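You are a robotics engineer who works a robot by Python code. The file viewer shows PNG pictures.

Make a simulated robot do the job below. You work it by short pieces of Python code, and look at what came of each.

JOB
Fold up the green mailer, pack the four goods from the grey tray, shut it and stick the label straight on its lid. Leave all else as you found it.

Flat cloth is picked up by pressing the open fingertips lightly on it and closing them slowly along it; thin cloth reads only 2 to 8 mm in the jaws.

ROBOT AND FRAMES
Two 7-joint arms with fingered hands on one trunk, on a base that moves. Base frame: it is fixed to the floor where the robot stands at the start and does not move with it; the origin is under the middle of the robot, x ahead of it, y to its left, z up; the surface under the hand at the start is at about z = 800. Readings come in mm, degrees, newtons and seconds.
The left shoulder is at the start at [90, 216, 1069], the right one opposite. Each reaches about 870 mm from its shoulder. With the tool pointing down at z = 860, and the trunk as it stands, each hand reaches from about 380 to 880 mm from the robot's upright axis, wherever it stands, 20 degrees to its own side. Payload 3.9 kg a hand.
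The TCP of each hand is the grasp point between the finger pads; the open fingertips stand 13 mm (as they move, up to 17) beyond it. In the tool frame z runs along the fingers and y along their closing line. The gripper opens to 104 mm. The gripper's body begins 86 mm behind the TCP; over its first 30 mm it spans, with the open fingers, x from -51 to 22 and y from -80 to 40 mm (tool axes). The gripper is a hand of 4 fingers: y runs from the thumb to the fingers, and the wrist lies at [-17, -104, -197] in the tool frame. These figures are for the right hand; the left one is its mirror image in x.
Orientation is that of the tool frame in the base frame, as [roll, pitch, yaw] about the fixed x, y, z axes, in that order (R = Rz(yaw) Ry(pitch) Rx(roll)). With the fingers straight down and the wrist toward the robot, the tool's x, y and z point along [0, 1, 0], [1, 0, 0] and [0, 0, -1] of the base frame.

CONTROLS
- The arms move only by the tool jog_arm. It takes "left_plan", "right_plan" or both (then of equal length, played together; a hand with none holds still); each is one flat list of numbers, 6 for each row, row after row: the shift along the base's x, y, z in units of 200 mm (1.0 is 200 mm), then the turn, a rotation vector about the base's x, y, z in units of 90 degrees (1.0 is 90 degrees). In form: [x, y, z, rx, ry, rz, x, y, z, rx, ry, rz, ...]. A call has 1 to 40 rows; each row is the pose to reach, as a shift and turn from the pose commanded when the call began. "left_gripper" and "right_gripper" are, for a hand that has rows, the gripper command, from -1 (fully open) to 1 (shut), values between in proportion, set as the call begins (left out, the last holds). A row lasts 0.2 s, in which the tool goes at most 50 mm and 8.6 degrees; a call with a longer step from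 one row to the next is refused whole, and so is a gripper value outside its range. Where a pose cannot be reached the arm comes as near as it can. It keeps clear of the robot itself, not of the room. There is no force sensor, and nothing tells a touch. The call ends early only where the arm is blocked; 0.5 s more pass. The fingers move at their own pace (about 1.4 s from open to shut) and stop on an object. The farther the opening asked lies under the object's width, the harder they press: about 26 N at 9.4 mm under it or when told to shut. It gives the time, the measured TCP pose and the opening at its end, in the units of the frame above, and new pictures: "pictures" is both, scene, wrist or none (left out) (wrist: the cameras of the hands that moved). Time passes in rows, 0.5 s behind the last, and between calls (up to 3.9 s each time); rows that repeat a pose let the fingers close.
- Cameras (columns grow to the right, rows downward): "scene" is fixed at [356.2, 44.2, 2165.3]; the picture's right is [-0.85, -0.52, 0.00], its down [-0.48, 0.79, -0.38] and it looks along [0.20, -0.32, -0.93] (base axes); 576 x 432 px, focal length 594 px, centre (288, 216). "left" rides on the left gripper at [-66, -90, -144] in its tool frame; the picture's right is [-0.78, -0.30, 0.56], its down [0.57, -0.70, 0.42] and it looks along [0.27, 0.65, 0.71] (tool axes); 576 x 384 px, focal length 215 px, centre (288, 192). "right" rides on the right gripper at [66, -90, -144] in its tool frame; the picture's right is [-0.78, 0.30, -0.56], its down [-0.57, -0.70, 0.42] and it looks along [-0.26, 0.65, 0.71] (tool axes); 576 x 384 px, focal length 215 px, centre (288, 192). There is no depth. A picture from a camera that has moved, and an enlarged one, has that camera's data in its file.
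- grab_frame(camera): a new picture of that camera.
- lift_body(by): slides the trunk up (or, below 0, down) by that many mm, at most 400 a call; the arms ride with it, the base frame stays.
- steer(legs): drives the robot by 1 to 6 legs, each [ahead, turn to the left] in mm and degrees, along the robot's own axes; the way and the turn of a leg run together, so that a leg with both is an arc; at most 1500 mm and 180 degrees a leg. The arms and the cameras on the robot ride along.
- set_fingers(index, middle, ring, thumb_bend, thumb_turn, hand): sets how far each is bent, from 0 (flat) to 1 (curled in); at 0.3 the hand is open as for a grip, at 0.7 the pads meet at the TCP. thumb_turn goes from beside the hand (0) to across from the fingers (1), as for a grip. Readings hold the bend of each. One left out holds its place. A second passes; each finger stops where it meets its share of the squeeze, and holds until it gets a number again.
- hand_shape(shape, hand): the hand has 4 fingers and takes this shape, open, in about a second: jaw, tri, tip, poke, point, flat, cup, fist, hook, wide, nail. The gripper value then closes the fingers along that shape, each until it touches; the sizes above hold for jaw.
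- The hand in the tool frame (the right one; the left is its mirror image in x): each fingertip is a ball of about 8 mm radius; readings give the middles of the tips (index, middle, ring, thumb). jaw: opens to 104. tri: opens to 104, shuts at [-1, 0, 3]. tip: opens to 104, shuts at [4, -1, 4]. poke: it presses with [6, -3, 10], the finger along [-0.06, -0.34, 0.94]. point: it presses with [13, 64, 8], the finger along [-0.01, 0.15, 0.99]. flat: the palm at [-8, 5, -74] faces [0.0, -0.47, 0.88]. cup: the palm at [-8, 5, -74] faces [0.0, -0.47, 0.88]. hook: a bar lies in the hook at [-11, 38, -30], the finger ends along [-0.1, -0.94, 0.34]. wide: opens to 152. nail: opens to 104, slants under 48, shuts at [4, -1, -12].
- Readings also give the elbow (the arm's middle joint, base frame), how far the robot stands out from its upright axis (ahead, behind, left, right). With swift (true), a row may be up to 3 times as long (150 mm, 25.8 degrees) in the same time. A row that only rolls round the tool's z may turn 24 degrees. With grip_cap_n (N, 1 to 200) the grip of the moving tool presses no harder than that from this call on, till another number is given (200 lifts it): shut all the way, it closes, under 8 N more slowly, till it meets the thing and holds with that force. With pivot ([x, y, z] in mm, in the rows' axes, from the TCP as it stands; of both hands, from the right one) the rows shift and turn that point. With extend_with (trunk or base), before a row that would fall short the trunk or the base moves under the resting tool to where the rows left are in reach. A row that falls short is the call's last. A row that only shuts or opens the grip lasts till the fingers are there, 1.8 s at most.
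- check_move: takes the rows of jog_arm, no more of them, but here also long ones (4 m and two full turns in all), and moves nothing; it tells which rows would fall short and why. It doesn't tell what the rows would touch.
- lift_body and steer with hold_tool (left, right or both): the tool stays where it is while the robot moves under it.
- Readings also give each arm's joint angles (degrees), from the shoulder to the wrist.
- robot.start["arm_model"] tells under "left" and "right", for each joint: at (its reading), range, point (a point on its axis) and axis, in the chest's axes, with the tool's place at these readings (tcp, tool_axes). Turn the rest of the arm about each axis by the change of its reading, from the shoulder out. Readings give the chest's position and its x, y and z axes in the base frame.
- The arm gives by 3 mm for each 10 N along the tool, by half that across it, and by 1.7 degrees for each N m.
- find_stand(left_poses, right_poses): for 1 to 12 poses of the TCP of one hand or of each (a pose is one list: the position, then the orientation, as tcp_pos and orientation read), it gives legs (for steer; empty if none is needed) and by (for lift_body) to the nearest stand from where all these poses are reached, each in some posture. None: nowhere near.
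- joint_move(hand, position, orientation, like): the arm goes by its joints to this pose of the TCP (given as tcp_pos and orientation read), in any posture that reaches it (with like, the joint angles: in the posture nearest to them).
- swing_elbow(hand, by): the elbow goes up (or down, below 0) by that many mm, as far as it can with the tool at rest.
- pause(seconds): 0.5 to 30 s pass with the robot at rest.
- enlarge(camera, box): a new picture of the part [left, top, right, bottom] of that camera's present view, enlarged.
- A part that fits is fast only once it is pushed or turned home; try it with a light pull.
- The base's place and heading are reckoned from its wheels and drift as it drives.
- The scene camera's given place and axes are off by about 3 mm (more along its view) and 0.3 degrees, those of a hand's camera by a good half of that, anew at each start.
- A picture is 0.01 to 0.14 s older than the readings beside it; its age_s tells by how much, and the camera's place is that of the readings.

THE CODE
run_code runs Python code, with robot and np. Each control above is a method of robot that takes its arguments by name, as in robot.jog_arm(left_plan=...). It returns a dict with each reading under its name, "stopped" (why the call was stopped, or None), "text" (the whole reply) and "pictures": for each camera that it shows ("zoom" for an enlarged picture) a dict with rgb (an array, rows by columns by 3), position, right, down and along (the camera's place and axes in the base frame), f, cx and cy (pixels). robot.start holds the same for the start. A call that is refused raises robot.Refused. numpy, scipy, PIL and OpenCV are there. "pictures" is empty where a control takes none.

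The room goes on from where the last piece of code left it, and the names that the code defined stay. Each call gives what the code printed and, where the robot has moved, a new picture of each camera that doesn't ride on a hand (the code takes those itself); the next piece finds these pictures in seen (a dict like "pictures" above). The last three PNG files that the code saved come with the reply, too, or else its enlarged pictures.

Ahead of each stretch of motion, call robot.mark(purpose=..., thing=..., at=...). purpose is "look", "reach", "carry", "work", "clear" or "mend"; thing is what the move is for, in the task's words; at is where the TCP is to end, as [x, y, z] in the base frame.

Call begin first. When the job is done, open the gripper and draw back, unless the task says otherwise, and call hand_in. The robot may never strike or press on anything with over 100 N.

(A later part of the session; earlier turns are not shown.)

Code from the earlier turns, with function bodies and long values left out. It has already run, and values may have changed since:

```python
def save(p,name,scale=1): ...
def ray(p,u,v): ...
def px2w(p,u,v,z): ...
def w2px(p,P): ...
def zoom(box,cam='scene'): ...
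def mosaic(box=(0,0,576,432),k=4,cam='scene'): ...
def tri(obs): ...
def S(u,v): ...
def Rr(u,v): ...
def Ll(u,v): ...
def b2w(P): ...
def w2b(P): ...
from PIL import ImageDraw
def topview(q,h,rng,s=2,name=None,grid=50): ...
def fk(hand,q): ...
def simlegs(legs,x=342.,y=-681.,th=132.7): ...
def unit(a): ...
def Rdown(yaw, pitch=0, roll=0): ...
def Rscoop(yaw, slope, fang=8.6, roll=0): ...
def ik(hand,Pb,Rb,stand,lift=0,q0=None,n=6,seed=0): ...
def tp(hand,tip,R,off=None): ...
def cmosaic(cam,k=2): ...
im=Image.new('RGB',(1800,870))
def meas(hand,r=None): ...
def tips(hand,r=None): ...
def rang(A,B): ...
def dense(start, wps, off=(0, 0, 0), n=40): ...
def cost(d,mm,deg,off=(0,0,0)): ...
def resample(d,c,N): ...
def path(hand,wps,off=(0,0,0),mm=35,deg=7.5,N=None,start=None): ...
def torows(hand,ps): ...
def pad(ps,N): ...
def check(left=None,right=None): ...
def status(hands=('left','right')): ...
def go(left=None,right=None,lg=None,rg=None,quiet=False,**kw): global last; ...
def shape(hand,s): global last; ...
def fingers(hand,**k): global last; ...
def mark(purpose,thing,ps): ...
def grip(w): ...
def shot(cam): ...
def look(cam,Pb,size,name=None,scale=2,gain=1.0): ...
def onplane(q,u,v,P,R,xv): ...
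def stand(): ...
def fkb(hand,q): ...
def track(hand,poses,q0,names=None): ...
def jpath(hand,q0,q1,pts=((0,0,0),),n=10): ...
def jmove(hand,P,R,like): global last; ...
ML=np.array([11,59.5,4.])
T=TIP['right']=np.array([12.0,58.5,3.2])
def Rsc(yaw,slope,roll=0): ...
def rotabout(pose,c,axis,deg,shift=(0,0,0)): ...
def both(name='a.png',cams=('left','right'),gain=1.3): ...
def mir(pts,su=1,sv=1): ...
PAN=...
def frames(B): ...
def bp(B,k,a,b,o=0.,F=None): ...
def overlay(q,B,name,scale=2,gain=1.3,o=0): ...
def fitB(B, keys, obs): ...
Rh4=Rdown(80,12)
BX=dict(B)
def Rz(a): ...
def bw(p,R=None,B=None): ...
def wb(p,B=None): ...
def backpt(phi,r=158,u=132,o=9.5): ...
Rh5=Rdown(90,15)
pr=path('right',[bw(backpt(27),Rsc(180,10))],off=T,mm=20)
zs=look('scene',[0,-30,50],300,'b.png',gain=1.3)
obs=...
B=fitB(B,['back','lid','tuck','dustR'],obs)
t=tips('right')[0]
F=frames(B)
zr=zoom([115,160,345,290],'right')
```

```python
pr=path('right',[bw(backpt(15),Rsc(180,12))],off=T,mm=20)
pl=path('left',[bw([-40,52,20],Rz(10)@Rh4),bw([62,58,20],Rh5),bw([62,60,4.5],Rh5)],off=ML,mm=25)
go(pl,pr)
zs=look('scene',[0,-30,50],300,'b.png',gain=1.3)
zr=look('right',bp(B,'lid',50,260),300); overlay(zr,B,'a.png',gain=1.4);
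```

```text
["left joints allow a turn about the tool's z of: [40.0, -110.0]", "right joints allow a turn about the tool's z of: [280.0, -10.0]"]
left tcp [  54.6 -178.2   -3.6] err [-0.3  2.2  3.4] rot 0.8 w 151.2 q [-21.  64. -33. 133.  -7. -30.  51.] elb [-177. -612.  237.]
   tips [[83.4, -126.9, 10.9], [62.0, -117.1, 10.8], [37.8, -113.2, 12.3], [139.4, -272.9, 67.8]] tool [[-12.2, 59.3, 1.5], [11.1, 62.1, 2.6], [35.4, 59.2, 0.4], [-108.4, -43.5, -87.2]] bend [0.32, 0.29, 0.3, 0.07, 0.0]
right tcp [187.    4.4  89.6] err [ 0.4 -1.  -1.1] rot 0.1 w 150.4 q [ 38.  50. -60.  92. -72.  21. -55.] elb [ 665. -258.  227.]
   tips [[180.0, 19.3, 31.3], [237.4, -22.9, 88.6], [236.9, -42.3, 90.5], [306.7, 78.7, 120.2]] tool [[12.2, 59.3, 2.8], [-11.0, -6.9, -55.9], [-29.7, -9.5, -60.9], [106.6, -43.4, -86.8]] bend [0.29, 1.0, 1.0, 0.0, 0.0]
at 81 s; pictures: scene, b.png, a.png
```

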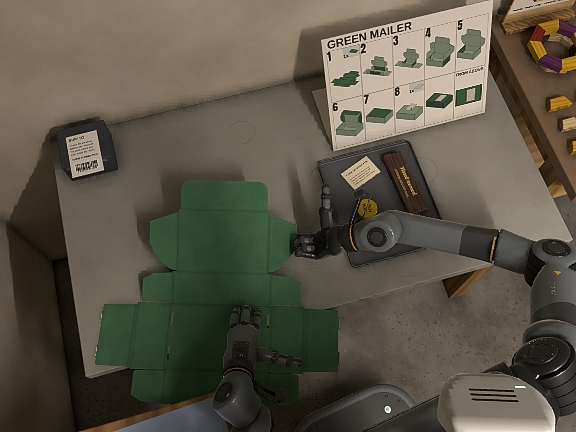

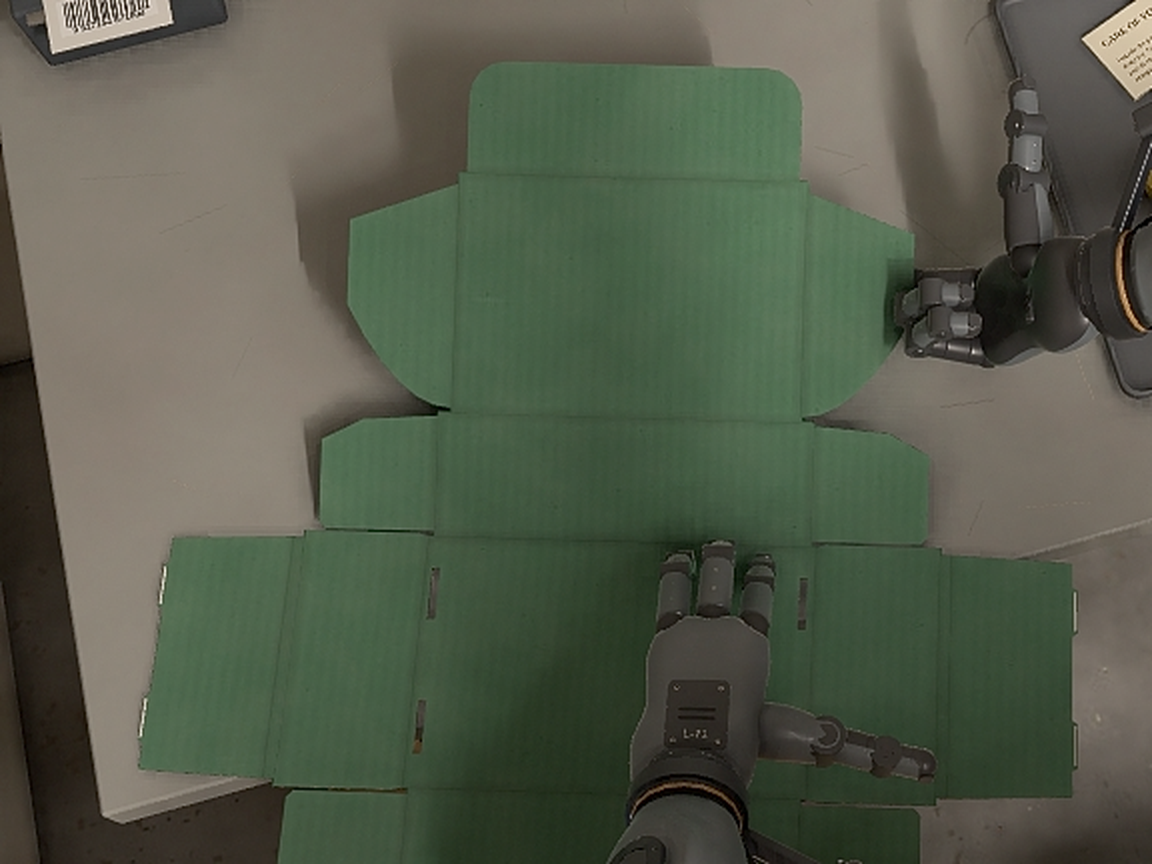

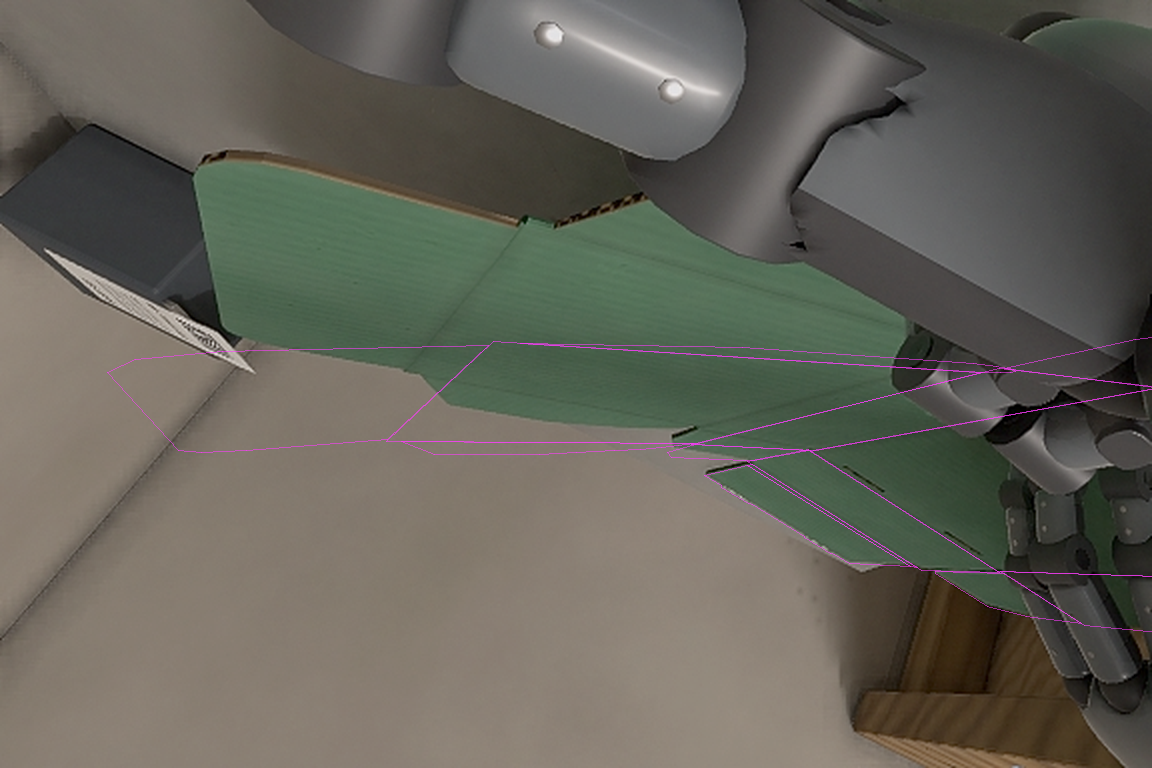

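```python
pl=path('left',[bw([62,60,2.5],Rh5)],off=ML)
wps=[bw(backpt(a,u=130),Rsc(180,s)) for a,s in [(27,10),(40,8),(52,6),(64,6),(76,6),(88,6),(100,6)]]
pr=path('right',wps,off=T,mm=24)
mark('work','green mailer',pr)
go(pl,pr)
zs=look('scene',[0,-100,50],300,'b.png',gain=1.3)
```

```text
["left joints allow a turn about the tool's z of: [40.0, -100.0]", "right joints allow a turn about the tool's z of: [10.0, -20.0]"]
left tcp [  54.4 -179.7   -5.6] err [-0.6  0.7  3.4] rot 1.2 w 151.3 q [-22.  64. -33. 133.  -8. -29.  51.] elb [-169. -617.  237.]
   tips [[83.0, -128.5, 9.5], [61.6, -118.7, 9.3], [37.4, -114.8, 10.7], [138.7, -274.9, 65.6]] tool [[-12.2, 59.3, 1.5], [11.1, 62.1, 2.6], [35.4, 59.2, 0.4], [-108.4, -43.5, -87.2]] bend [0.31, 0.29, 0.3, 0.07, 0.0]
right tcp [ 139.8 -161.   215.1] err [ 1.1 -0.   0.4] rot 0.8 w 151.1 q [  40.   55.  -53.  131. -135.   33.   21.] elb [ 683. -251.  256.]
   tips [[127.6, -144.0, 156.2], [189.8, -188.4, 208.1], [189.3, -207.9, 209.2], [262.3, -88.5, 237.5]] tool [[11.8, 61.4, 2.0], [-11.0, -6.9, -55.9], [-29.7, -9.5, -60.9], [106.6, -43.4, -86.8]] bend [0.28, 1.0, 1.0, 0.0, 0.0]
at 83 s; pictures: scene, b.png
```

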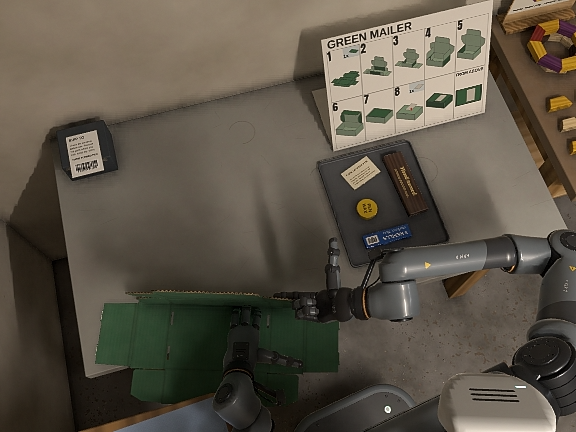

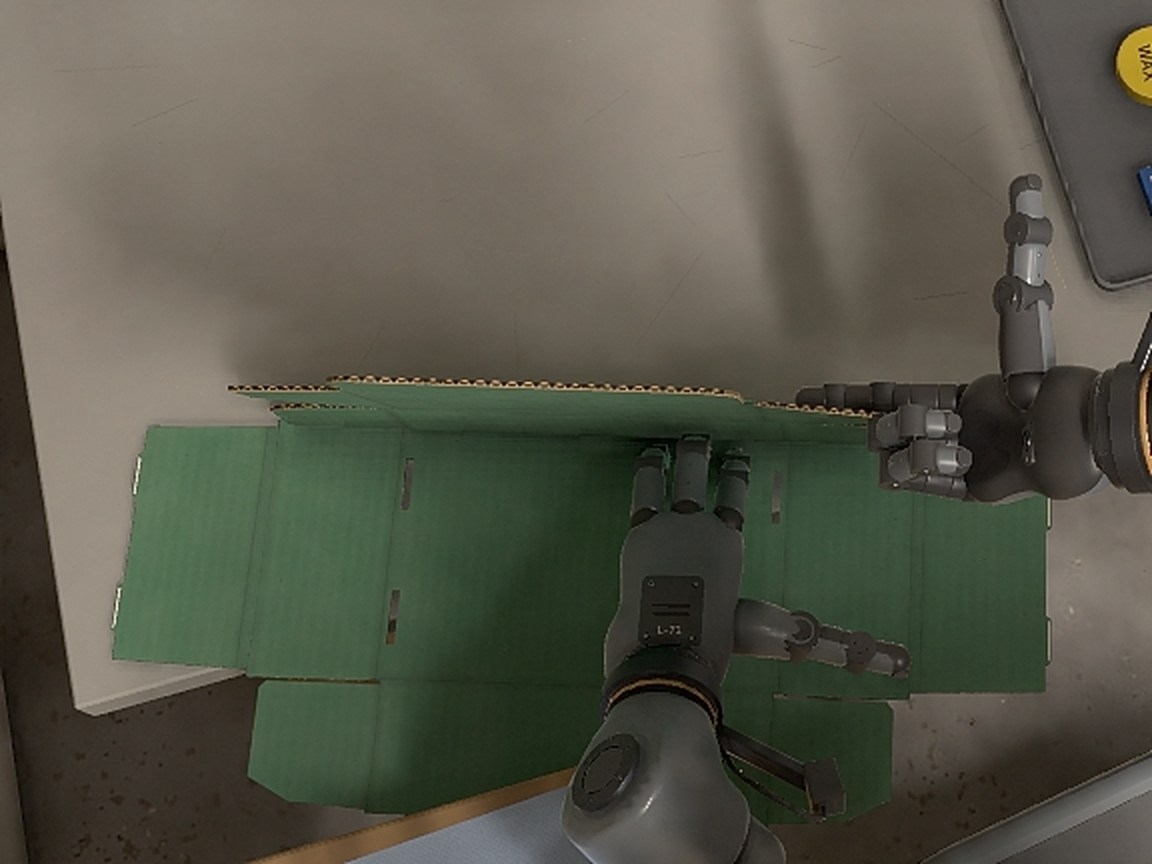

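```python
B0=dict(BX); B1=dict(BX); B1.update(x=0,y=-40,yaw=0)
def lerpB(A,C,t): return {k:A[k]+(C[k]-A[k])*t for k in A}
N=9; pl=[];pr=[]
for i in range(1,N+1):
    Bi=lerpB(B0,B1,i/N)
    pp,R=bw([62,63,5],Rh5,Bi); pl.append((pp-R@ML,R))
    pp,R=bw(backpt(98,u=130),Rsc(180,6),Bi); pr.append((pp-R@T,R))
check(pl,pr)
mark('mend','green mailer',pl)
go(pl,pr)
zs=look('scene',[0,-20,50],300,'b.png',gain=1.3)
```

```text
every row is in reach
left fingertips at the last pose, as now bent (base frame): [[691.0, -288.0, 807.0], [709.0, -274.0, 807.0], [723.0, -253.0, 809.0], [537.0, -276.0, 866.0]]
right fingertips at the last pose, as now bent (base frame): [[661.0, -322.0, 957.0], [594.0, -360.0, 1009.0], [577.0, -351.0, 1010.0], [655.0, -469.0, 1036.0]]
["left joints allow a turn about the tool's z of: [60.0, -100.0]", "right joints allow a turn about the tool's z of: [360.0, -60.0]"]
left tcp [ 74.2 -35.9  -2.9] err [ 1.2 -0.4  3.6] rot 0.8 w 150.7 q [  6.  42. -42. 114.  -7. -52.  56.] elb [-115. -487.  147.]
   tips [[86.1, 20.3, 10.3], [63.0, 22.4, 10.5], [38.9, 21.2, 12.9], [182.7, -101.7, 69.0]] tool [[-11.8, 57.7, 2.6], [11.3, 59.8, 3.0], [35.4, 59.2, 0.4], [-108.4, -43.5, -87.2]] bend [0.32, 0.3, 0.3, 0.07, 0.0]
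right tcp [147.8  10.3 216. ] err [ 0.5 -0.2  0.7] rot 0.6 w 150.1 q [ 48.  46. -55.  86. -54.  41. -70.] elb [ 636. -214.  255.]
   tips [[132.2, 23.2, 157.6], [204.2, -1.2, 209.1], [208.9, -19.9, 210.1], [243.5, 116.0, 237.3]] tool [[12.5, 60.5, 0.9], [-11.0, -7.2, -56.5], [-29.7, -9.5, -60.9], [106.6, -43.4, -86.8]] bend [0.32, 1.0, 1.0, 0.0, 0.0]
at 86 s; pictures: scene, b.png
```

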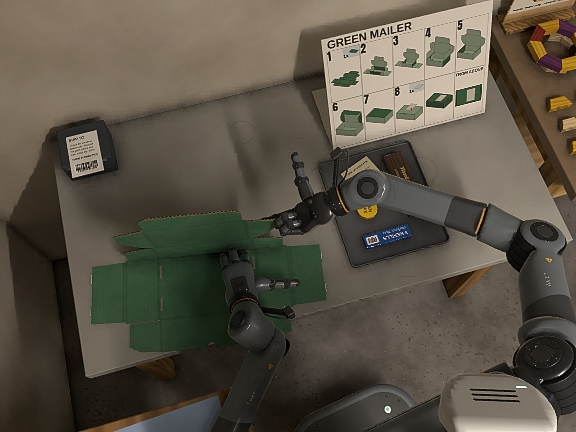

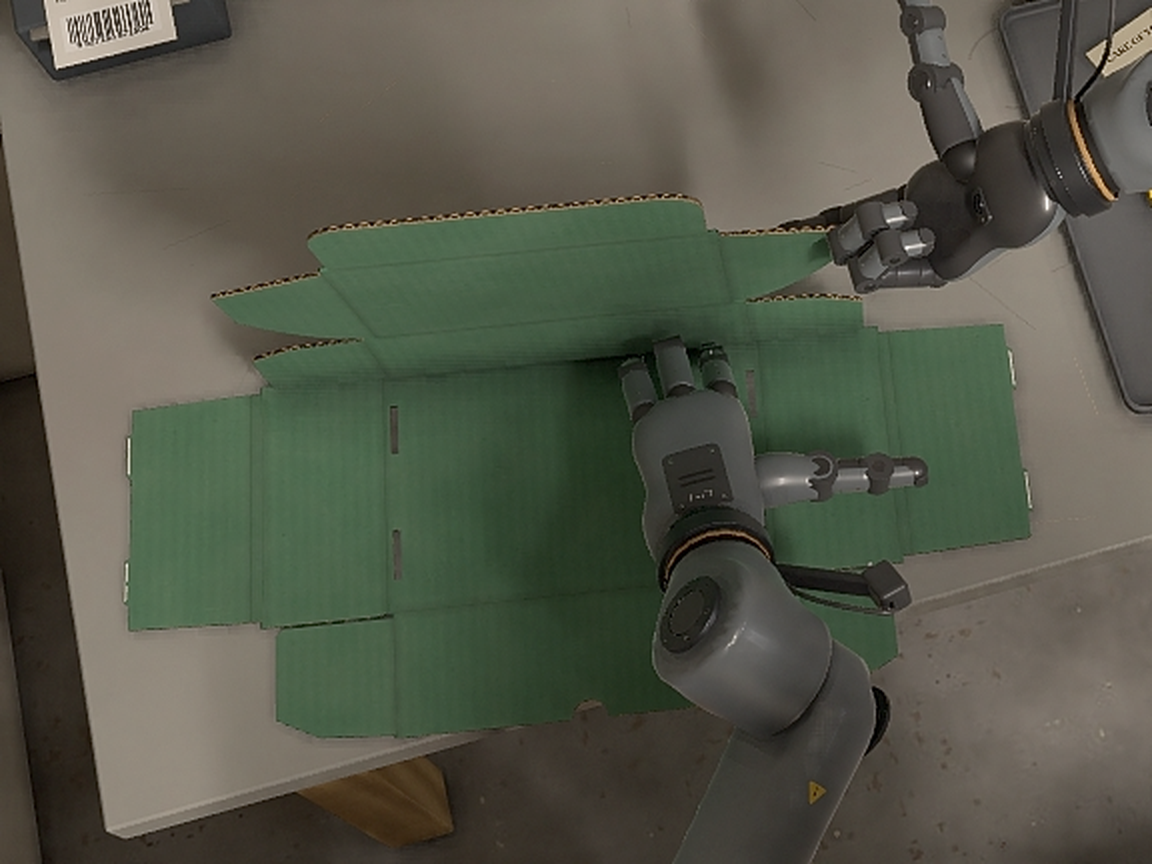

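```python
last=robot.swing_elbow(hand='left',by=130); status(('left',))
B=dict(B1); B.update(yaw=-8,back=92,lid=5,tuck=0,dustR=0)
obs=[(zs,'inR',273.5,69.5,1002,324),(zs,'inR',273.5,-69.5,1030,537),(zs,'inL',-273.5,69.5,133,412),(zs,'inL',-273.5,-69.5,129,630),
(zs,'base',-111.5,40,394,429),(zs,'base',-111.5,-40,397,554),(zs,'earFL',-185,-132,276,720),
(zs,'earBR',185,132,861,298),(zs,'earBL',-185,132,255,357),(zs,'lid',107,296,719,230),(zs,'lid',-107,296,318,270),(zs,'dustL',-173,267,212,297),(zs,'tuck',82,366,668,196),(zs,'tuck',-82,366,342,226),(zs,'dustR',173,267,829,229)]
B=fitB(B,['x','y','yaw','back','lid','tuck','dustR'],obs); BX=dict(B)
print(wb(tips('right')[0]),wb(tips('left')))
```

```text
left tcp [ 74.1 -35.7  -2.9] err [ 1.1 -0.2  3.6] rot 1.0 w 150.7 q [ 38.  65. -79. 116.  -9. -50.  95.] elb [-186. -403.  276.]
   tips [[86.0, 19.2, 10.6], [63.5, 23.2, 9.4], [38.8, 21.3, 13.2], [183.0, -101.5, 68.4]] tool [[-11.8, 56.5, 2.1], [10.7, 60.0, 4.5], [35.4, 59.2, 0.4], [-108.4, -43.5, -87.2]] bend [0.32, 0.3, 0.3, 0.07, 0.0]
{'x': -9.7, 'y': -29.4, 'yaw': -9.8, 'back': 89.3, 'lid': 6.2, 'tuck': -0.8, 'dustR': -3.6} res mm [0.3 0.5 1.1 0.5 0.3 0.7 0.7 0.5 1.9 0.9 1.2 0.8 3.7 2.  5.6]
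[130.61624737  75.27035041 157.43068692] [[ 86.05105658  64.15726567  10.59289086]
 [ 63.18746132  64.28643752   9.36842112]
 [ 39.19257076  58.20670182  13.2183615 ]
 [202.12416263 -38.29112018  68.36323178]]
at 87 s; pictures: scene
```

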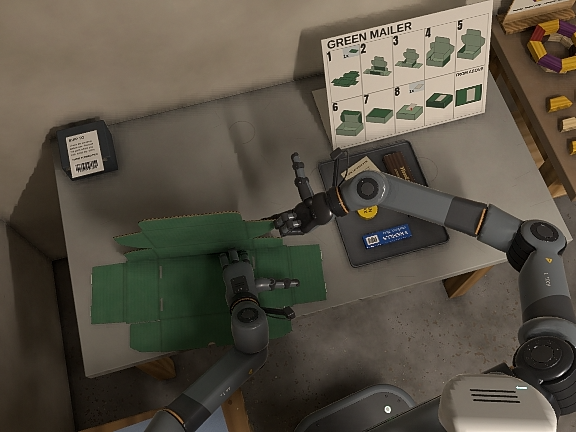

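```python
pl=path('left',[([62,22,2.5],Rh5)],off=ML)
pr=path('right',[bw(backpt(a,u=130),Rsc(180,6)) for a in (106,118)],off=T,mm=24)
mark('work','green mailer',pr)
go(pl,pr+[pr[-1]]*2)
zs=look('scene',[0,-20,50],300,'a.png',gain=1.3)
pr=path('right',[bw(backpt(a,u=130),Rsc(180,6)) for a in (104,90,76,62)],off=T,mm=35)
go(None,pr)
zs2=look('scene',[0,-20,50],300,'b.png',gain=1.3)
```

```text
["left joints allow a turn about the tool's z of: [200.0, -50.0]", "right joints allow a turn about the tool's z of: [250.0, -10.0]"]
left tcp [ 74.9 -39.6  -5.3] err [ 1.9 -3.1  3.7] rot 2.6 w 151.4 q [ 36.  65. -78. 116. -12. -49.  97.] elb [-186. -408.  272.]
   tips [[87.2, 16.3, 10.3], [64.6, 21.5, 9.9], [39.9, 17.1, 12.2], [182.9, -108.2, 64.7]] tool [[-11.9, 58.1, 2.1], [10.7, 62.8, 4.0], [35.4, 59.2, 0.4], [-108.4, -43.5, -87.2]] bend [0.3, 0.28, 0.3, 0.06, 0.0]
right tcp [137.6 -48.  206.8] err [2.7 9.2 5.3] rot 5.8 w 150.6 q [ 53.  56. -69. 106. -74.  13. -44.] elb [ 668. -221.  293.]
   tips [[124.8, -27.1, 150.1], [190.8, -68.4, 197.8], [191.8, -88.7, 197.1], [251.9, 34.9, 235.7]] tool [[12.5, 60.5, 0.9], [-10.0, -7.0, -56.3], [-29.7, -9.5, -60.9], [106.6, -43.4, -86.8]] bend [0.31, 1.0, 1.0, 0.0, 0.0]
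["right joints allow a turn about the tool's z of: [70.0, -170.0]"]
right tcp [158.9  87.9 192.9] err [-1.2 -1.   0.4] rot 0.2 w 151.5 q [ 49.  41. -54.  74. -54.  38. -72.] elb [ 611. -206.  245.]
   tips [[145.4, 103.3, 131.7], [212.7, 68.6, 185.9], [214.4, 48.3, 187.1], [270.4, 176.9, 213.9]] tool [[12.7, 63.3, 0.4], [-10.0, -7.0, -56.3], [-29.7, -9.5, -60.9], [106.6, -43.4, -86.8]] bend [0.29, 1.0, 1.0, 0.0, 0.0]
at 90 s; pictures: scene, a.png, b.png
```

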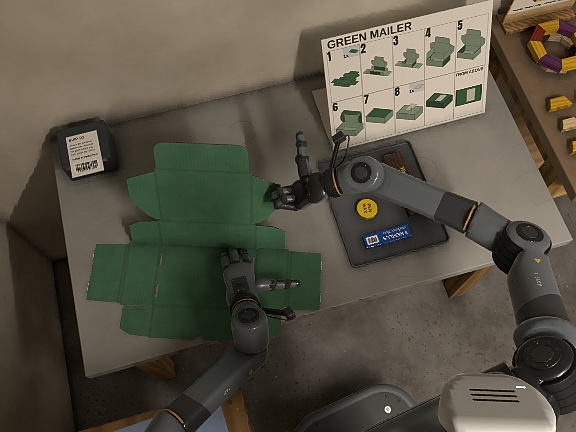

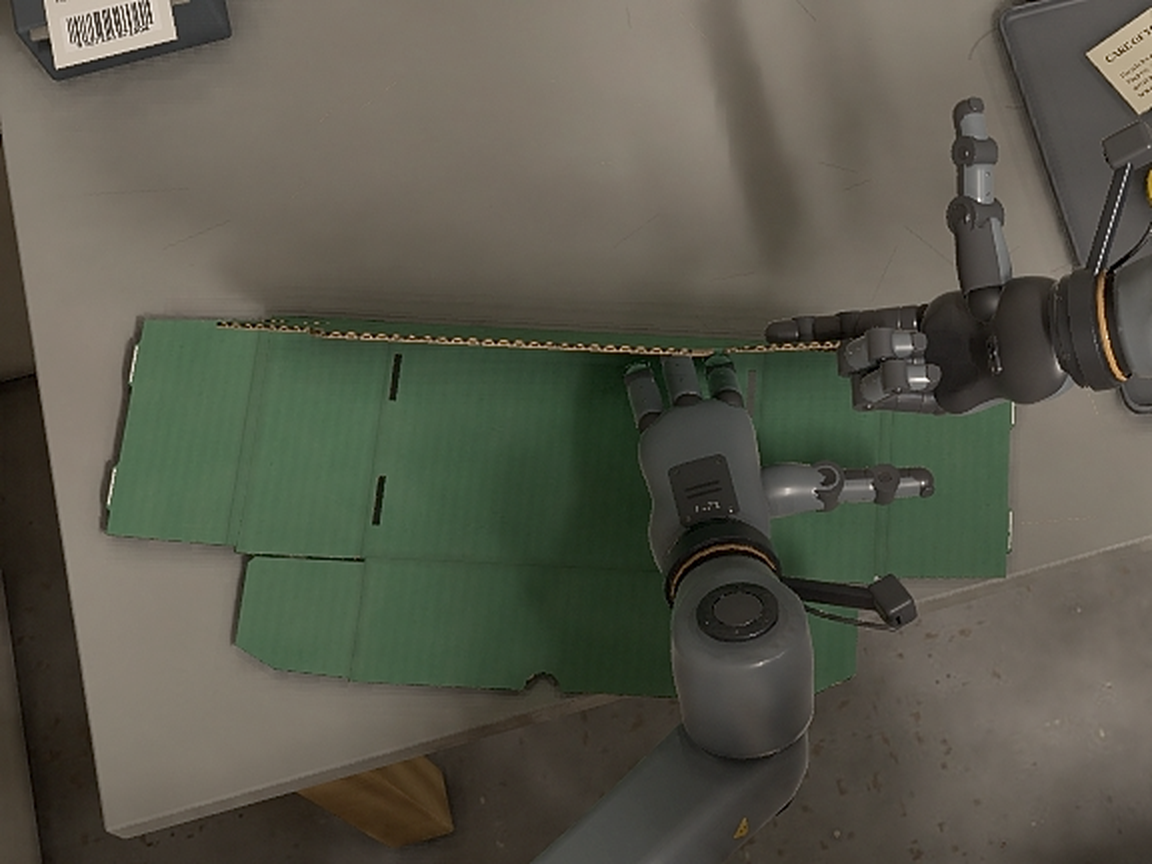

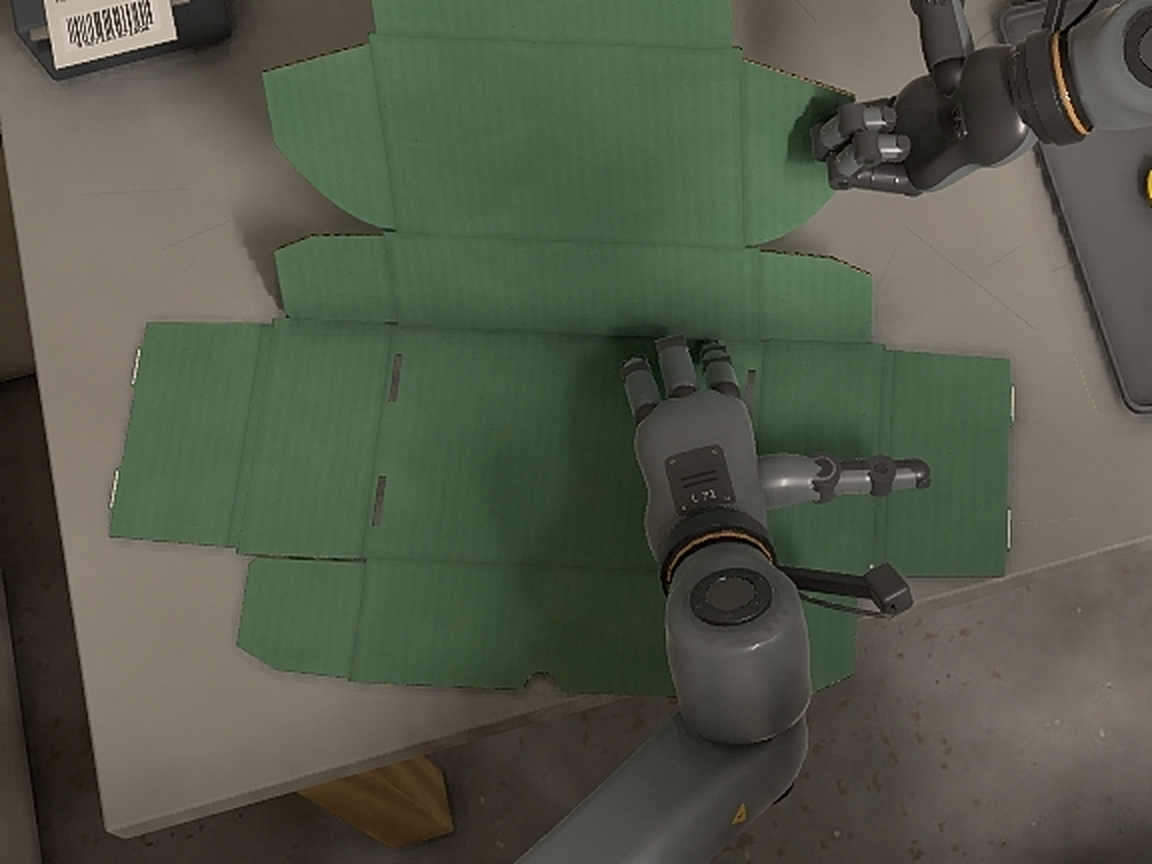

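```python
B=dict(BX); B.update(yaw=-18,back=55,lid=5,tuck=0,dustR=0)
z=zs2
obs=[(z,'inR',273.5,69.5,1009,359),(z,'inR',273.5,-69.5,1004,575),(z,'inL',-273.5,69.5,147,323),(z,'inL',-273.5,-69.5,110,537),
(z,'base',-111.5,40,395,377),(z,'base',-111.5,-40,379,501),(z,'earFL',-185,-132,237,644),
(z,'earBR',185,132,872,274),(z,'earBL',-185,132,275,254),(z,'lid',107,296,741,47),(z,'lid',-107,296,370,34),(z,'dustL',-173,267,263,73),(z,'dustR',173,267,853,95),(z,'lid',107,150,746,247),(z,'lid',-107,150,396,231)]
B=fitB(B,['x','y','yaw','back','lid','dustR'],obs); BX=dict(B)
t=tips('right')[0]; F=frames(B); print(F['dustR'][0].T@(t-F['dustR'][1]),wb(t),wb(tips('left')))
look('scene',t+[30,0,20],70,'a.png',gain=1.5);
zr=look('right',bp(B,'lid',50,260),400); overlay(zr,B,'b.png',gain=1.4);
```

```text
{'x': -12.1, 'y': -10.9, 'yaw': -18.3, 'back': 60.5, 'lid': -0.4, 'dustR': 0.9} res mm [0.7 0.5 0.3 0.3 0.5 0.4 1.1 0.6 2.3 0.7 0.9 1.6 1.2 0.8 1.3]
[113.64129718 229.09555133  -7.40462469] [113.75279262 157.76223816 131.65449129] [[ 86.04982669  60.48327493   9.83870507]
 [ 63.4587356   55.93631662  10.31596119]
 [ 41.35839799  45.29287864  12.29391606]
 [215.99800677 -27.86065079  67.51219363]]
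at 90 s; pictures: a.png, b.png
```

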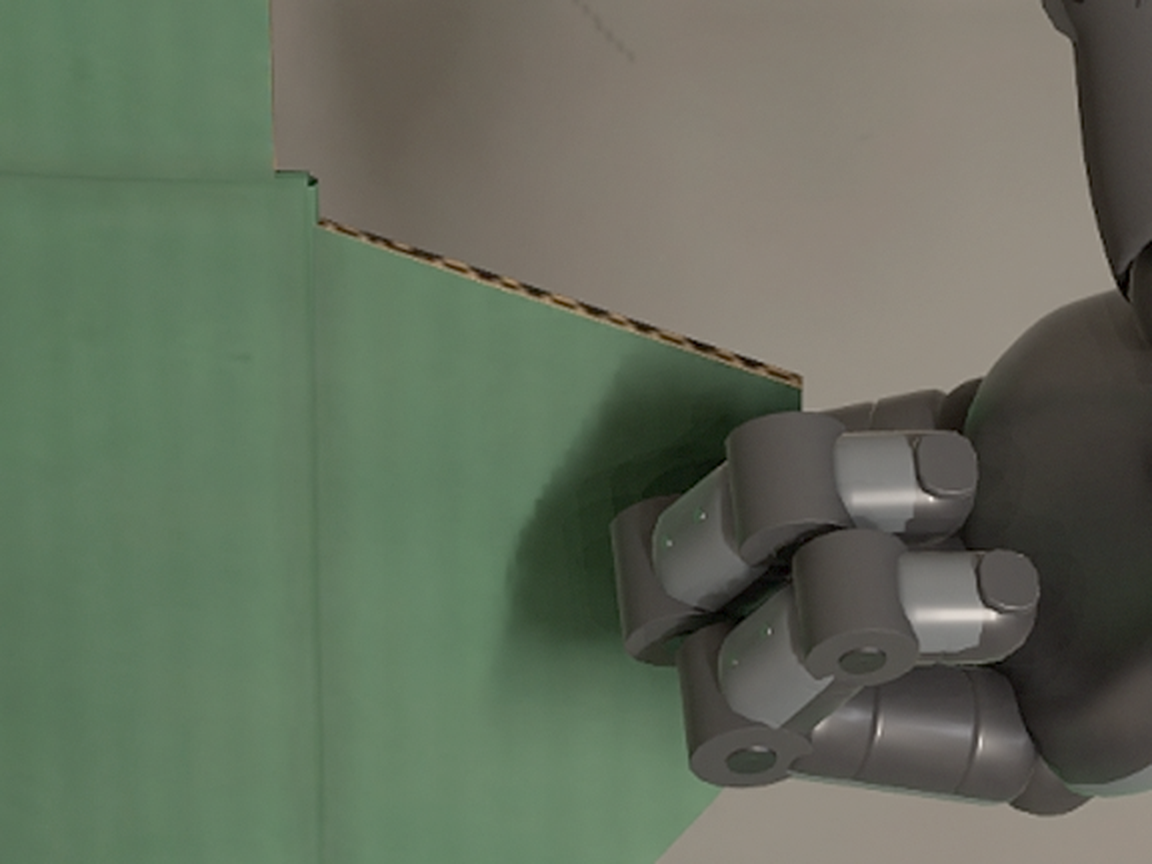

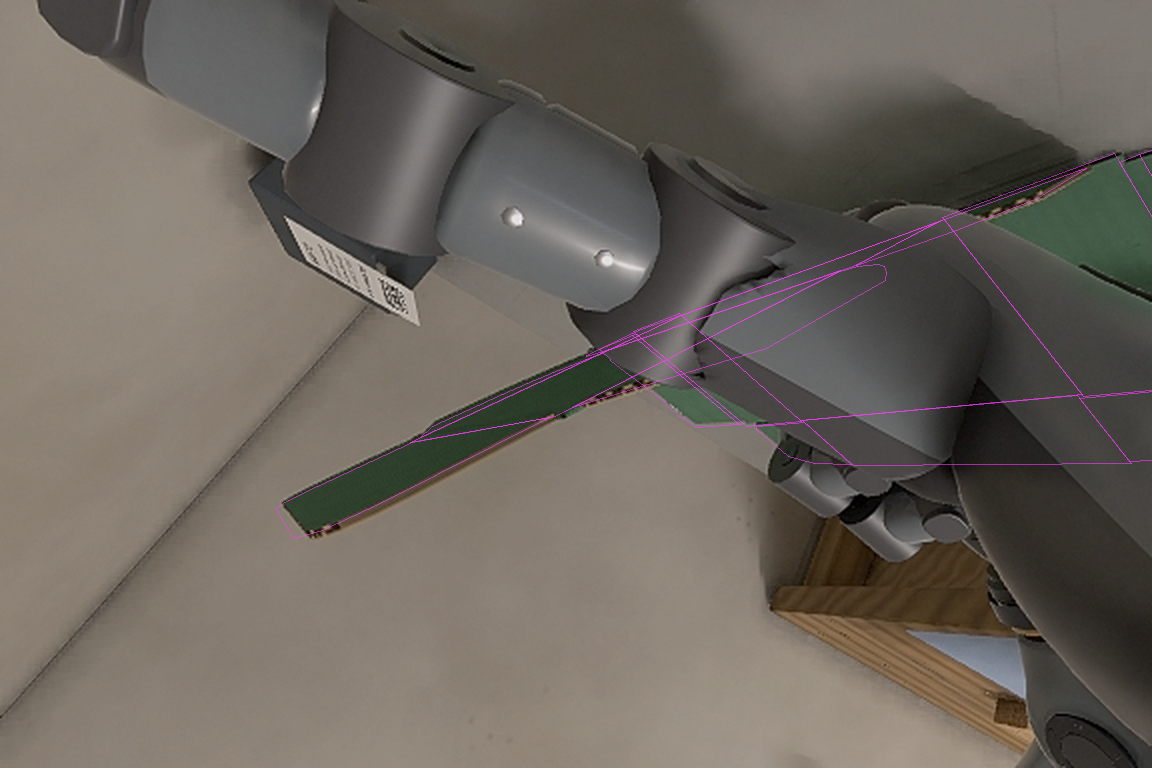

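```python
def seg(a,b,r0,r1,n): 
    a=np.array(a,float);b=np.array(b,float); return [(*(a+(b-a)*t),r0+(r1-r0)*t) for t in np.linspace(0,1,n)]
def finger_sph(x,b):
    if b>=0.95: pts=[(31,-74),(7,-42),(-15,-41),(-7,-56)]
    else:
        tab={0.0:[(31,-74),(66,-54),(88,-42),(103,-33)],0.3:[(31,-74),(45,-36),(54,-12),(59.5,3.5)],0.55:[(31,-74),(34,-34),(31,-11),(27.5,3.5)],0.7:[(31,-74),(24,-35),(14,-12),(8,4)]}
        ks=sorted(tab); arr=np.array([tab[k] for k in ks],float)
        pts=[[np.interp(b,ks,arr[:,i,j]) for j in (0,1)] for i in range(4)]
    P=[(x,*p_) for p_ in pts]
    return seg(P[0],P[1],12,11,4)+seg(P[1],P[2],11,10,3)[1:]+seg(P[2],P[3],9,8.3,3)[1:]
def hand_sph(hand,b=(0.3,0.3,0.3),thumb='aside'):
    S=[];N=[]
    for nm,x,bb in zip(('index','middle','ring'),(12,-11,-35),b):
        s=finger_sph(x,bb); S+=s; N+=[nm]*(len(s)-1)+[nm+'tip']
    if thumb=='aside': s=seg((15,-40,-108),(55,-42,-98),18,14,3)+seg((55,-42,-98),(107,-43,-87),13,9,5)[1:]
    else:
        y=-thumb/2-8; s=seg((2,-42,-108),(0,-52+(y+60)*0.3,-52),20,14,4)+seg((0,-52+(y+60)*0.3,-52),(0,y,2),13,8.5,5)[1:]
    S+=s; N+=['thumb']*(len(s)-1)+['thumbtip']
    for t,r,xs in [(0.22,14,(9,-13,-36)),(0.45,18,(5,-14,-33)),(0.7,23,(0,-28))]:
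        for x in xs: S.append((x,31-81*t,-74-51*t,r)); N.append('palm')
    S+=[(-17,-55,-131,32),(-17,-80,-164,42),(-17,-104,-197,52),(66,-90,-144,20),(42,-75,-138,10)]; N+=['neck','wrist','wrist','cam','cam']
    S=np.array(S,float)
    if hand=='left': S[:,0]*=-1
    return S,N
from matplotlib.path import Path as MP
def polydist(P2,poly):
    poly=np.array(poly,float); A=poly; C=np.roll(poly,-1,0); d=C-A
    t=np.clip(((P2[:,None]-A)*d).sum(2)/(d*d).sum(1),0,1)
    e=np.linalg.norm(P2[:,None]-A-t[...,None]*d,axis=2).min(1)
    return np.where(MP(poly).contains_points(P2),0,e)
def boxdist(W,lo,hi): return np.linalg.norm(np.maximum(0,np.maximum(np.array(lo)-W,W-np.array(hi))),axis=1)
ENV={'table':([-322,-164,-30],[872,465,0]),'table2':([-700,-1200,-100],[7,-287,66]),'tray':([326,-92,0],[582,200,14]),'goods':([372,-56,0],[558,185,36]),'sheet':([380,225,0],[810,430,290]),'disp':([-285,325,0],[-160,440,80])}
def place(pose,HS): return pose[0]+HS[0][:,:3]@pose[1].T
def clear(pose,HS,B=None,other=None,lim=10,skip=()):
    W=place(pose,HS); r=HS[0][:,3]; out={}
    def add(k,d):
        for i in np.where(d<lim)[0]:
            key=HS[1][i]+'/'+k; out[key]=min(out.get(key,99),round(float(d[i])))
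    if B is not None:
        F=frames(B)
        for k,v in PAN.items():
            if k in skip: continue
            L=(W-F[k][1])@F[k][0]; add(k,np.hypot(polydist(L[:,:2],v[3]),L[:,2])-r-1.5)
    for k,(lo,hi) in ENV.items():
        if k not in skip: add(k,boxdist(W,lo,hi)-r)
    if other is not None:
        W2=place(other[0],other[1]); add('hand',(np.linalg.norm(W[:,None]-W2[None],axis=2)-other[1][0][:,3]).min(1)-r-15)
    return out
def drawsph(im,q,pose,HS,scale=2):
    d=ImageDraw.Draw(im,'RGBA'); W=b2w(place(pose,HS)); px=w2px(q,W)*scale; zc=(W-q['position'])@q['along']
    for (u,v),r,z_ in zip(px,HS[0][:,3],zc):
        if z_>20: rr=r*q['f']*scale/z_; d.ellipse([u-rr,v-rr,u+rr,v+rr],outline=(0,255,255,140))
z=look('scene',[170,-20,100],240); im=overlay(z,BX,None)
drawsph(im,z,meas('right'),hand_sph('right',(0.3,1,1))); drawsph(im,z,meas('left'),hand_sph('left')); im.save('a.png')
```

```text
Traceback (most recent call last):
  File "code55", line 26, in <module>
    from matplotlib.path import Path as MP
ModuleNotFoundError: No module named 'matplotlib'
at 90 s; pictures: none, as the robot has not moved
```

```python
def polydist(P2,poly):
    poly=np.array(poly,float); A=poly; C=np.roll(poly,-1,0); d=C-A
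    t=np.clip(((P2[:,None]-A)*d).sum(2)/(d*d).sum(1),0,1)
    e=np.linalg.norm(P2[:,None]-A-t[...,None]*d,axis=2).min(1)
    x=P2[:,0,None]; y=P2[:,1,None]
    cr=((A[:,1]>y)!=(C[:,1]>y))&(x<A[:,0]+(y-A[:,1])*d[:,0]/np.where(d[:,1]==0,1e-9,d[:,1]))
    return np.where(cr.sum(1)%2==1,0,e)
def boxdist(W,lo,hi): return np.linalg.norm(np.maximum(0,np.maximum(np.array(lo)-W,W-np.array(hi))),axis=1)
ENV={'table':([-322,-164,-30],[872,465,0]),'table2':([-700,-1200,-100],[7,-287,66]),'tray':([326,-92,0],[582,200,14]),'goods':([372,-56,0],[558,185,36]),'sheet':([380,225,0],[810,430,290]),'disp':([-285,325,0],[-160,440,80])}
def place(pose,HS): return pose[0]+HS[0][:,:3]@pose[1].T
def clear(pose,HS,B=None,other=None,lim=10,skip=()):
    W=place(pose,HS); r=HS[0][:,3]; out={}
    def add(k,d):
        for i in np.where(d<lim)[0]:
            key=HS[1][i]+'/'+k; out[key]=min(out.get(key,99),round(float(d[i])))
    if B is not None:
        F=frames(B)
        for k,v in PAN.items():
            if k in skip: continue
            L=(W-F[k][1])@F[k][0]; add(k,np.hypot(polydist(L[:,:2],v[3]),L[:,2])-r-1.5)
    for k,(lo,hi) in ENV.items():
        if k not in skip: add(k,boxdist(W,lo,hi)-r)
    if other is not None:
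        W2=place(other[0],other[1]); add('hand',(np.linalg.norm(W[:,None]-W2[None],axis=2)-other[1][0][:,3]).min(1)-r-15)
    return out
def drawsph(im,q,pose,HS,scale=2):
    d=ImageDraw.Draw(im,'RGBA'); W=b2w(place(pose,HS)); px=w2px(q,W)*scale; zc=(W-q['position'])@q['along']
    for (u,v),r,z_ in zip(px,HS[0][:,3],zc):
        if z_>20: rr=r*q['f']*scale/z_; d.ellipse([u-rr,v-rr,u+rr,v+rr],outline=(0,255,255,140))
z=look('scene',[170,-20,100],240); im=overlay(z,BX,None)
drawsph(im,z,meas('right'),hand_sph('right',(0.3,1,1))); drawsph(im,z,meas('left'),hand_sph('left')); im.save('a.png')
print(clear(meas('right'),hand_sph('right',(0.3,1,1)),BX))
```

```text
{'index/lid': 4, 'indextip/lid': -3, 'index/dustR': -6, 'indextip/dustR': -6, 'middle/dustR': 8}
at 90 s; pictures: a.png
```

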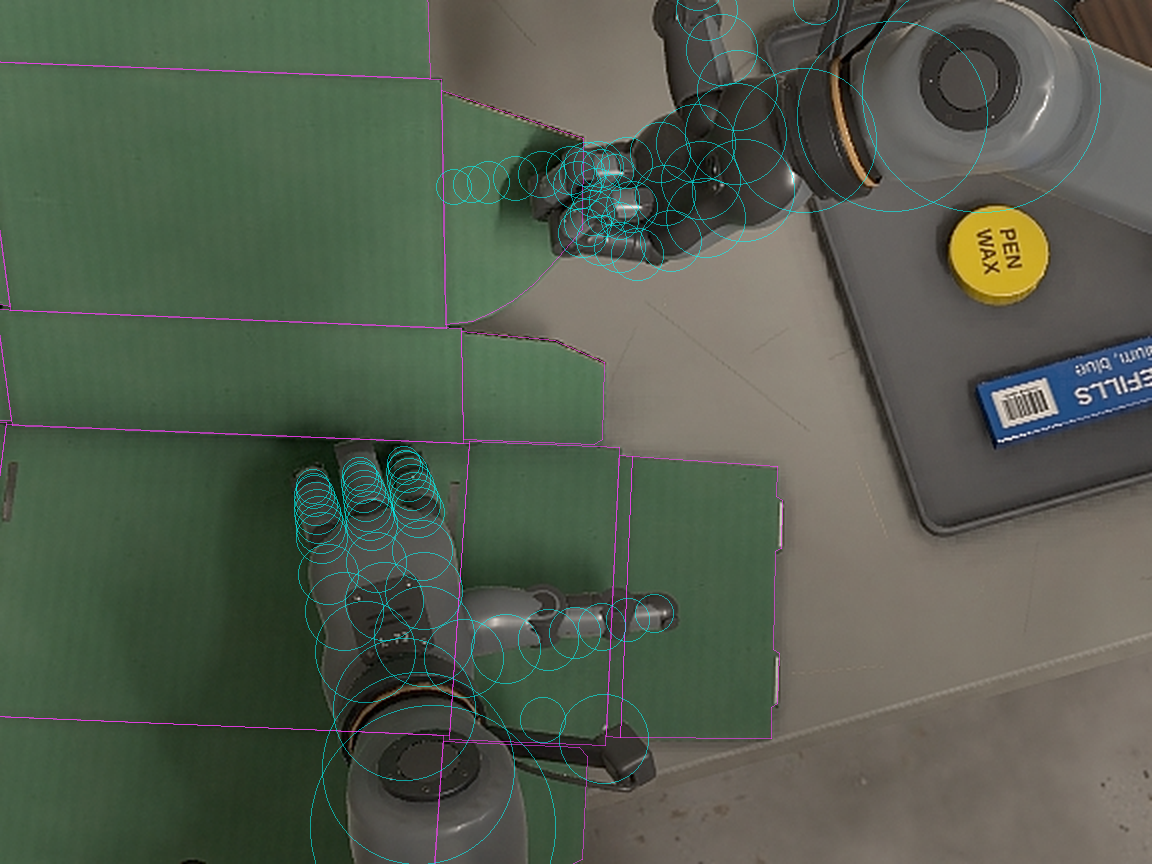

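```python
FT={'index':{0.0:[(31,-74),(66,-54),(87,-41),(102,-32)],0.3:[(31,-74),(45,-36),(54,-12),(59,3)],0.55:[(31,-74),(36,-34),(33,-11),(27.5,3.5)],0.7:[(31,-74),(24,-35),(14,-12),(8,4)],1.0:[(31,-74),(7,-38),(-16,-41),(-7,-56)]},
'middle':{0.0:[(33,-72),(73,-49),(97,-35),(112,-26)],0.3:[(33,-72),(61,-38),(65,-12),(60,4)],0.55:[(33,-72),(48,-29),(40,-8),(28,3)],0.7:[(33,-72),(36,-26),(21,-6),(8,4)],1.0:[(33,-72),(6,-29),(-20,-37),(-7,-56)]},
'ring':{0.0:[(31,-74),(68,-53),(90,-40),(105,-31)],0.3:[(31,-74),(54,-39),(60,-15),(59.5,0.4)],0.55:[(31,-74),(42,-33),(37,-11),(28,1)],0.7:[(31,-74),(30,-31),(19,-10),(8,0)],1.0:[(31,-74),(6,-34),(-20,-42),(-9,-61)]}}
def hand_sph(hand,b=(0.3,0.3,0.3),thumb='aside'):
    S=[];N=[]
    for nm,x,bb in zip(('index','middle','ring'),(12,-11,-35),b):
        tab=FT[nm]; ks=sorted(tab); arr=np.array([tab[k] for k in ks],float)
        P=[(x,*[np.interp(bb,ks,arr[:,i,j]) for j in (0,1)]) for i in range(4)]
        s=seg(P[0],P[1],12,11.5,4)+seg(P[1],P[2],11,10.5,3)[1:]+seg(P[2],P[3],9,8.3,3)[1:]
        S+=s; N+=[nm]*(len(s)-1)+[nm+'tip']
    if thumb=='aside': s=seg((15,-26,-102),(58,-32,-90),18,14,3)+seg((58,-32,-90),(107,-43,-87),13,9,5)[1:]
    else:
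        y=-thumb/2-8; s=seg((4,-36,-104),(0,-54+(y+60)*0.3,-52),20,14,4)+seg((0,-54+(y+60)*0.3,-52),(0,y,2),13,8.5,5)[1:]
    S+=s; N+=['thumb']*(len(s)-1)+['thumbtip']
    for t,r,xs in [(0.22,15,(9,-13,-36)),(0.45,18,(5,-14,-33)),(0.7,22,(0,-28))]:
        for x in xs: S.append((x,31-81*t,-74-51*t,r)); N.append('palm')
    S+=[(-17,-55,-131,32),(-17,-80,-164,40),(-17,-104,-197,50),(70,-97,-148,20),(42,-75,-138,10)]; N+=['neck','wrist','wrist','cam','cam']
    S=np.array(S,float)
    if hand=='left': S[:,0]*=-1
    return S,N
pr=path('right',[bw(backpt(57,u=160,r=150),Rsc(184,8)),bw(backpt(50,u=225,r=140),Rsc(182,10))],off=T,mm=30)
mark('mend','green mailer',pr)
go(None,pr,quiet=True)
fingers('right',index=0.12,middle=0.12,ring=0.12)
zs=look('scene',[0,20,50],300,'a.png',gain=1.3); status()
```

```text
["right joints allow a turn about the tool's z of: [310.0, -230.0]"]
left tcp [ 76.2 -37.9  -3.9] err [ 3.2 -1.4  5.1] rot 1.3 w 151.4 q [ 38.  65. -79. 116.  -9. -49.  95.] elb [-185. -407.  273.]
   tips [[88.4, 19.8, 9.8], [65.5, 22.5, 10.3], [41.2, 19.3, 12.4], [184.4, -104.7, 67.3]] tool [[-11.8, 59.3, 2.9], [11.1, 61.9, 3.2], [35.4, 59.2, 0.4], [-108.4, -43.5, -87.2]] bend [0.3, 0.29, 0.3, 0.06, 0.0]
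right tcp [265.7  66.9 160. ] err [0.7 0.  0.3] rot 0.2 w 158.3 q [ 37.  57. -51.  88. -55.  34. -69.] elb [ 693. -260.  260.]
   tips [[266.6, 82.8, 77.4], [288.2, 48.9, 152.2], [290.1, 28.5, 156.6], [384.9, 143.1, 188.0]] tool [[15.2, 82.0, -10.8], [-11.1, 3.0, -27.6], [-30.1, -2.7, -34.2], [106.6, -43.4, -86.8]] bend [0.12, 0.82, 0.84, 0.0, 0.0]
at 93 s; pictures: scene, a.png
```

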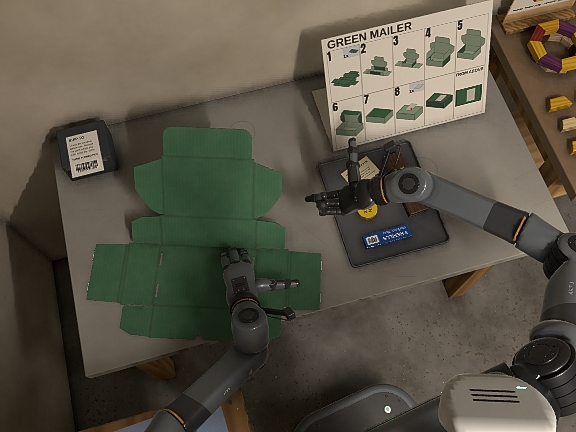

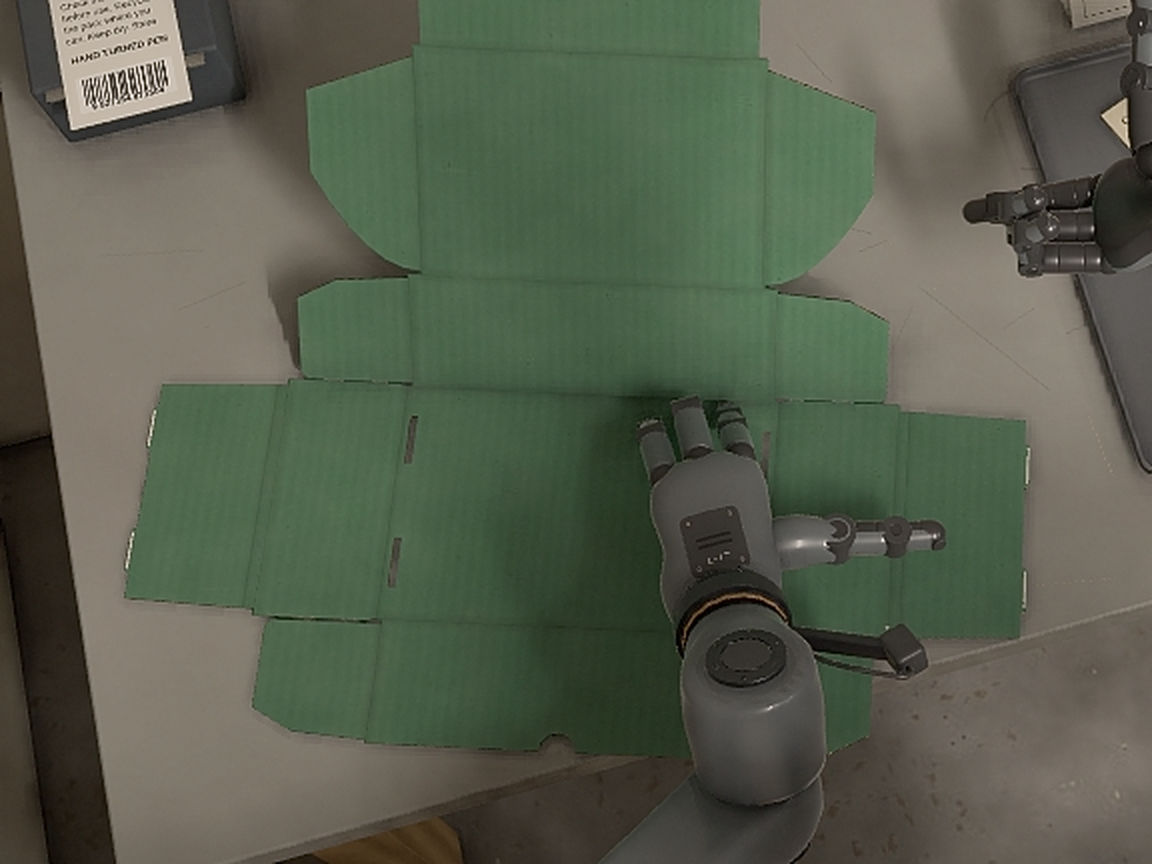

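```python
z=zs
obs=[(z,'earBR',185,132,889,323),(z,'earBL',-185,132,298,298),(z,'lid',107,296,767,59),(z,'lid',-107,296,413,45),(z,'dustL',-173,267,307,90),(z,'dustR',173,267,875,112),(z,'dustL',-173,214,312,175),(z,'dustR',173,214,873,197)]
B=fitB(BX,['back','lid'],obs)
zr=look('right',bp(B,'lid',50,230),400); overlay(zr,B,'b.png',gain=1.4);
```

```text
{'back': 44.4, 'lid': -5.4} res mm [0.7 1.2 0.1 0.4 1.3 0.6 2.1 0.8]
at 93 s; pictures: b.png
```

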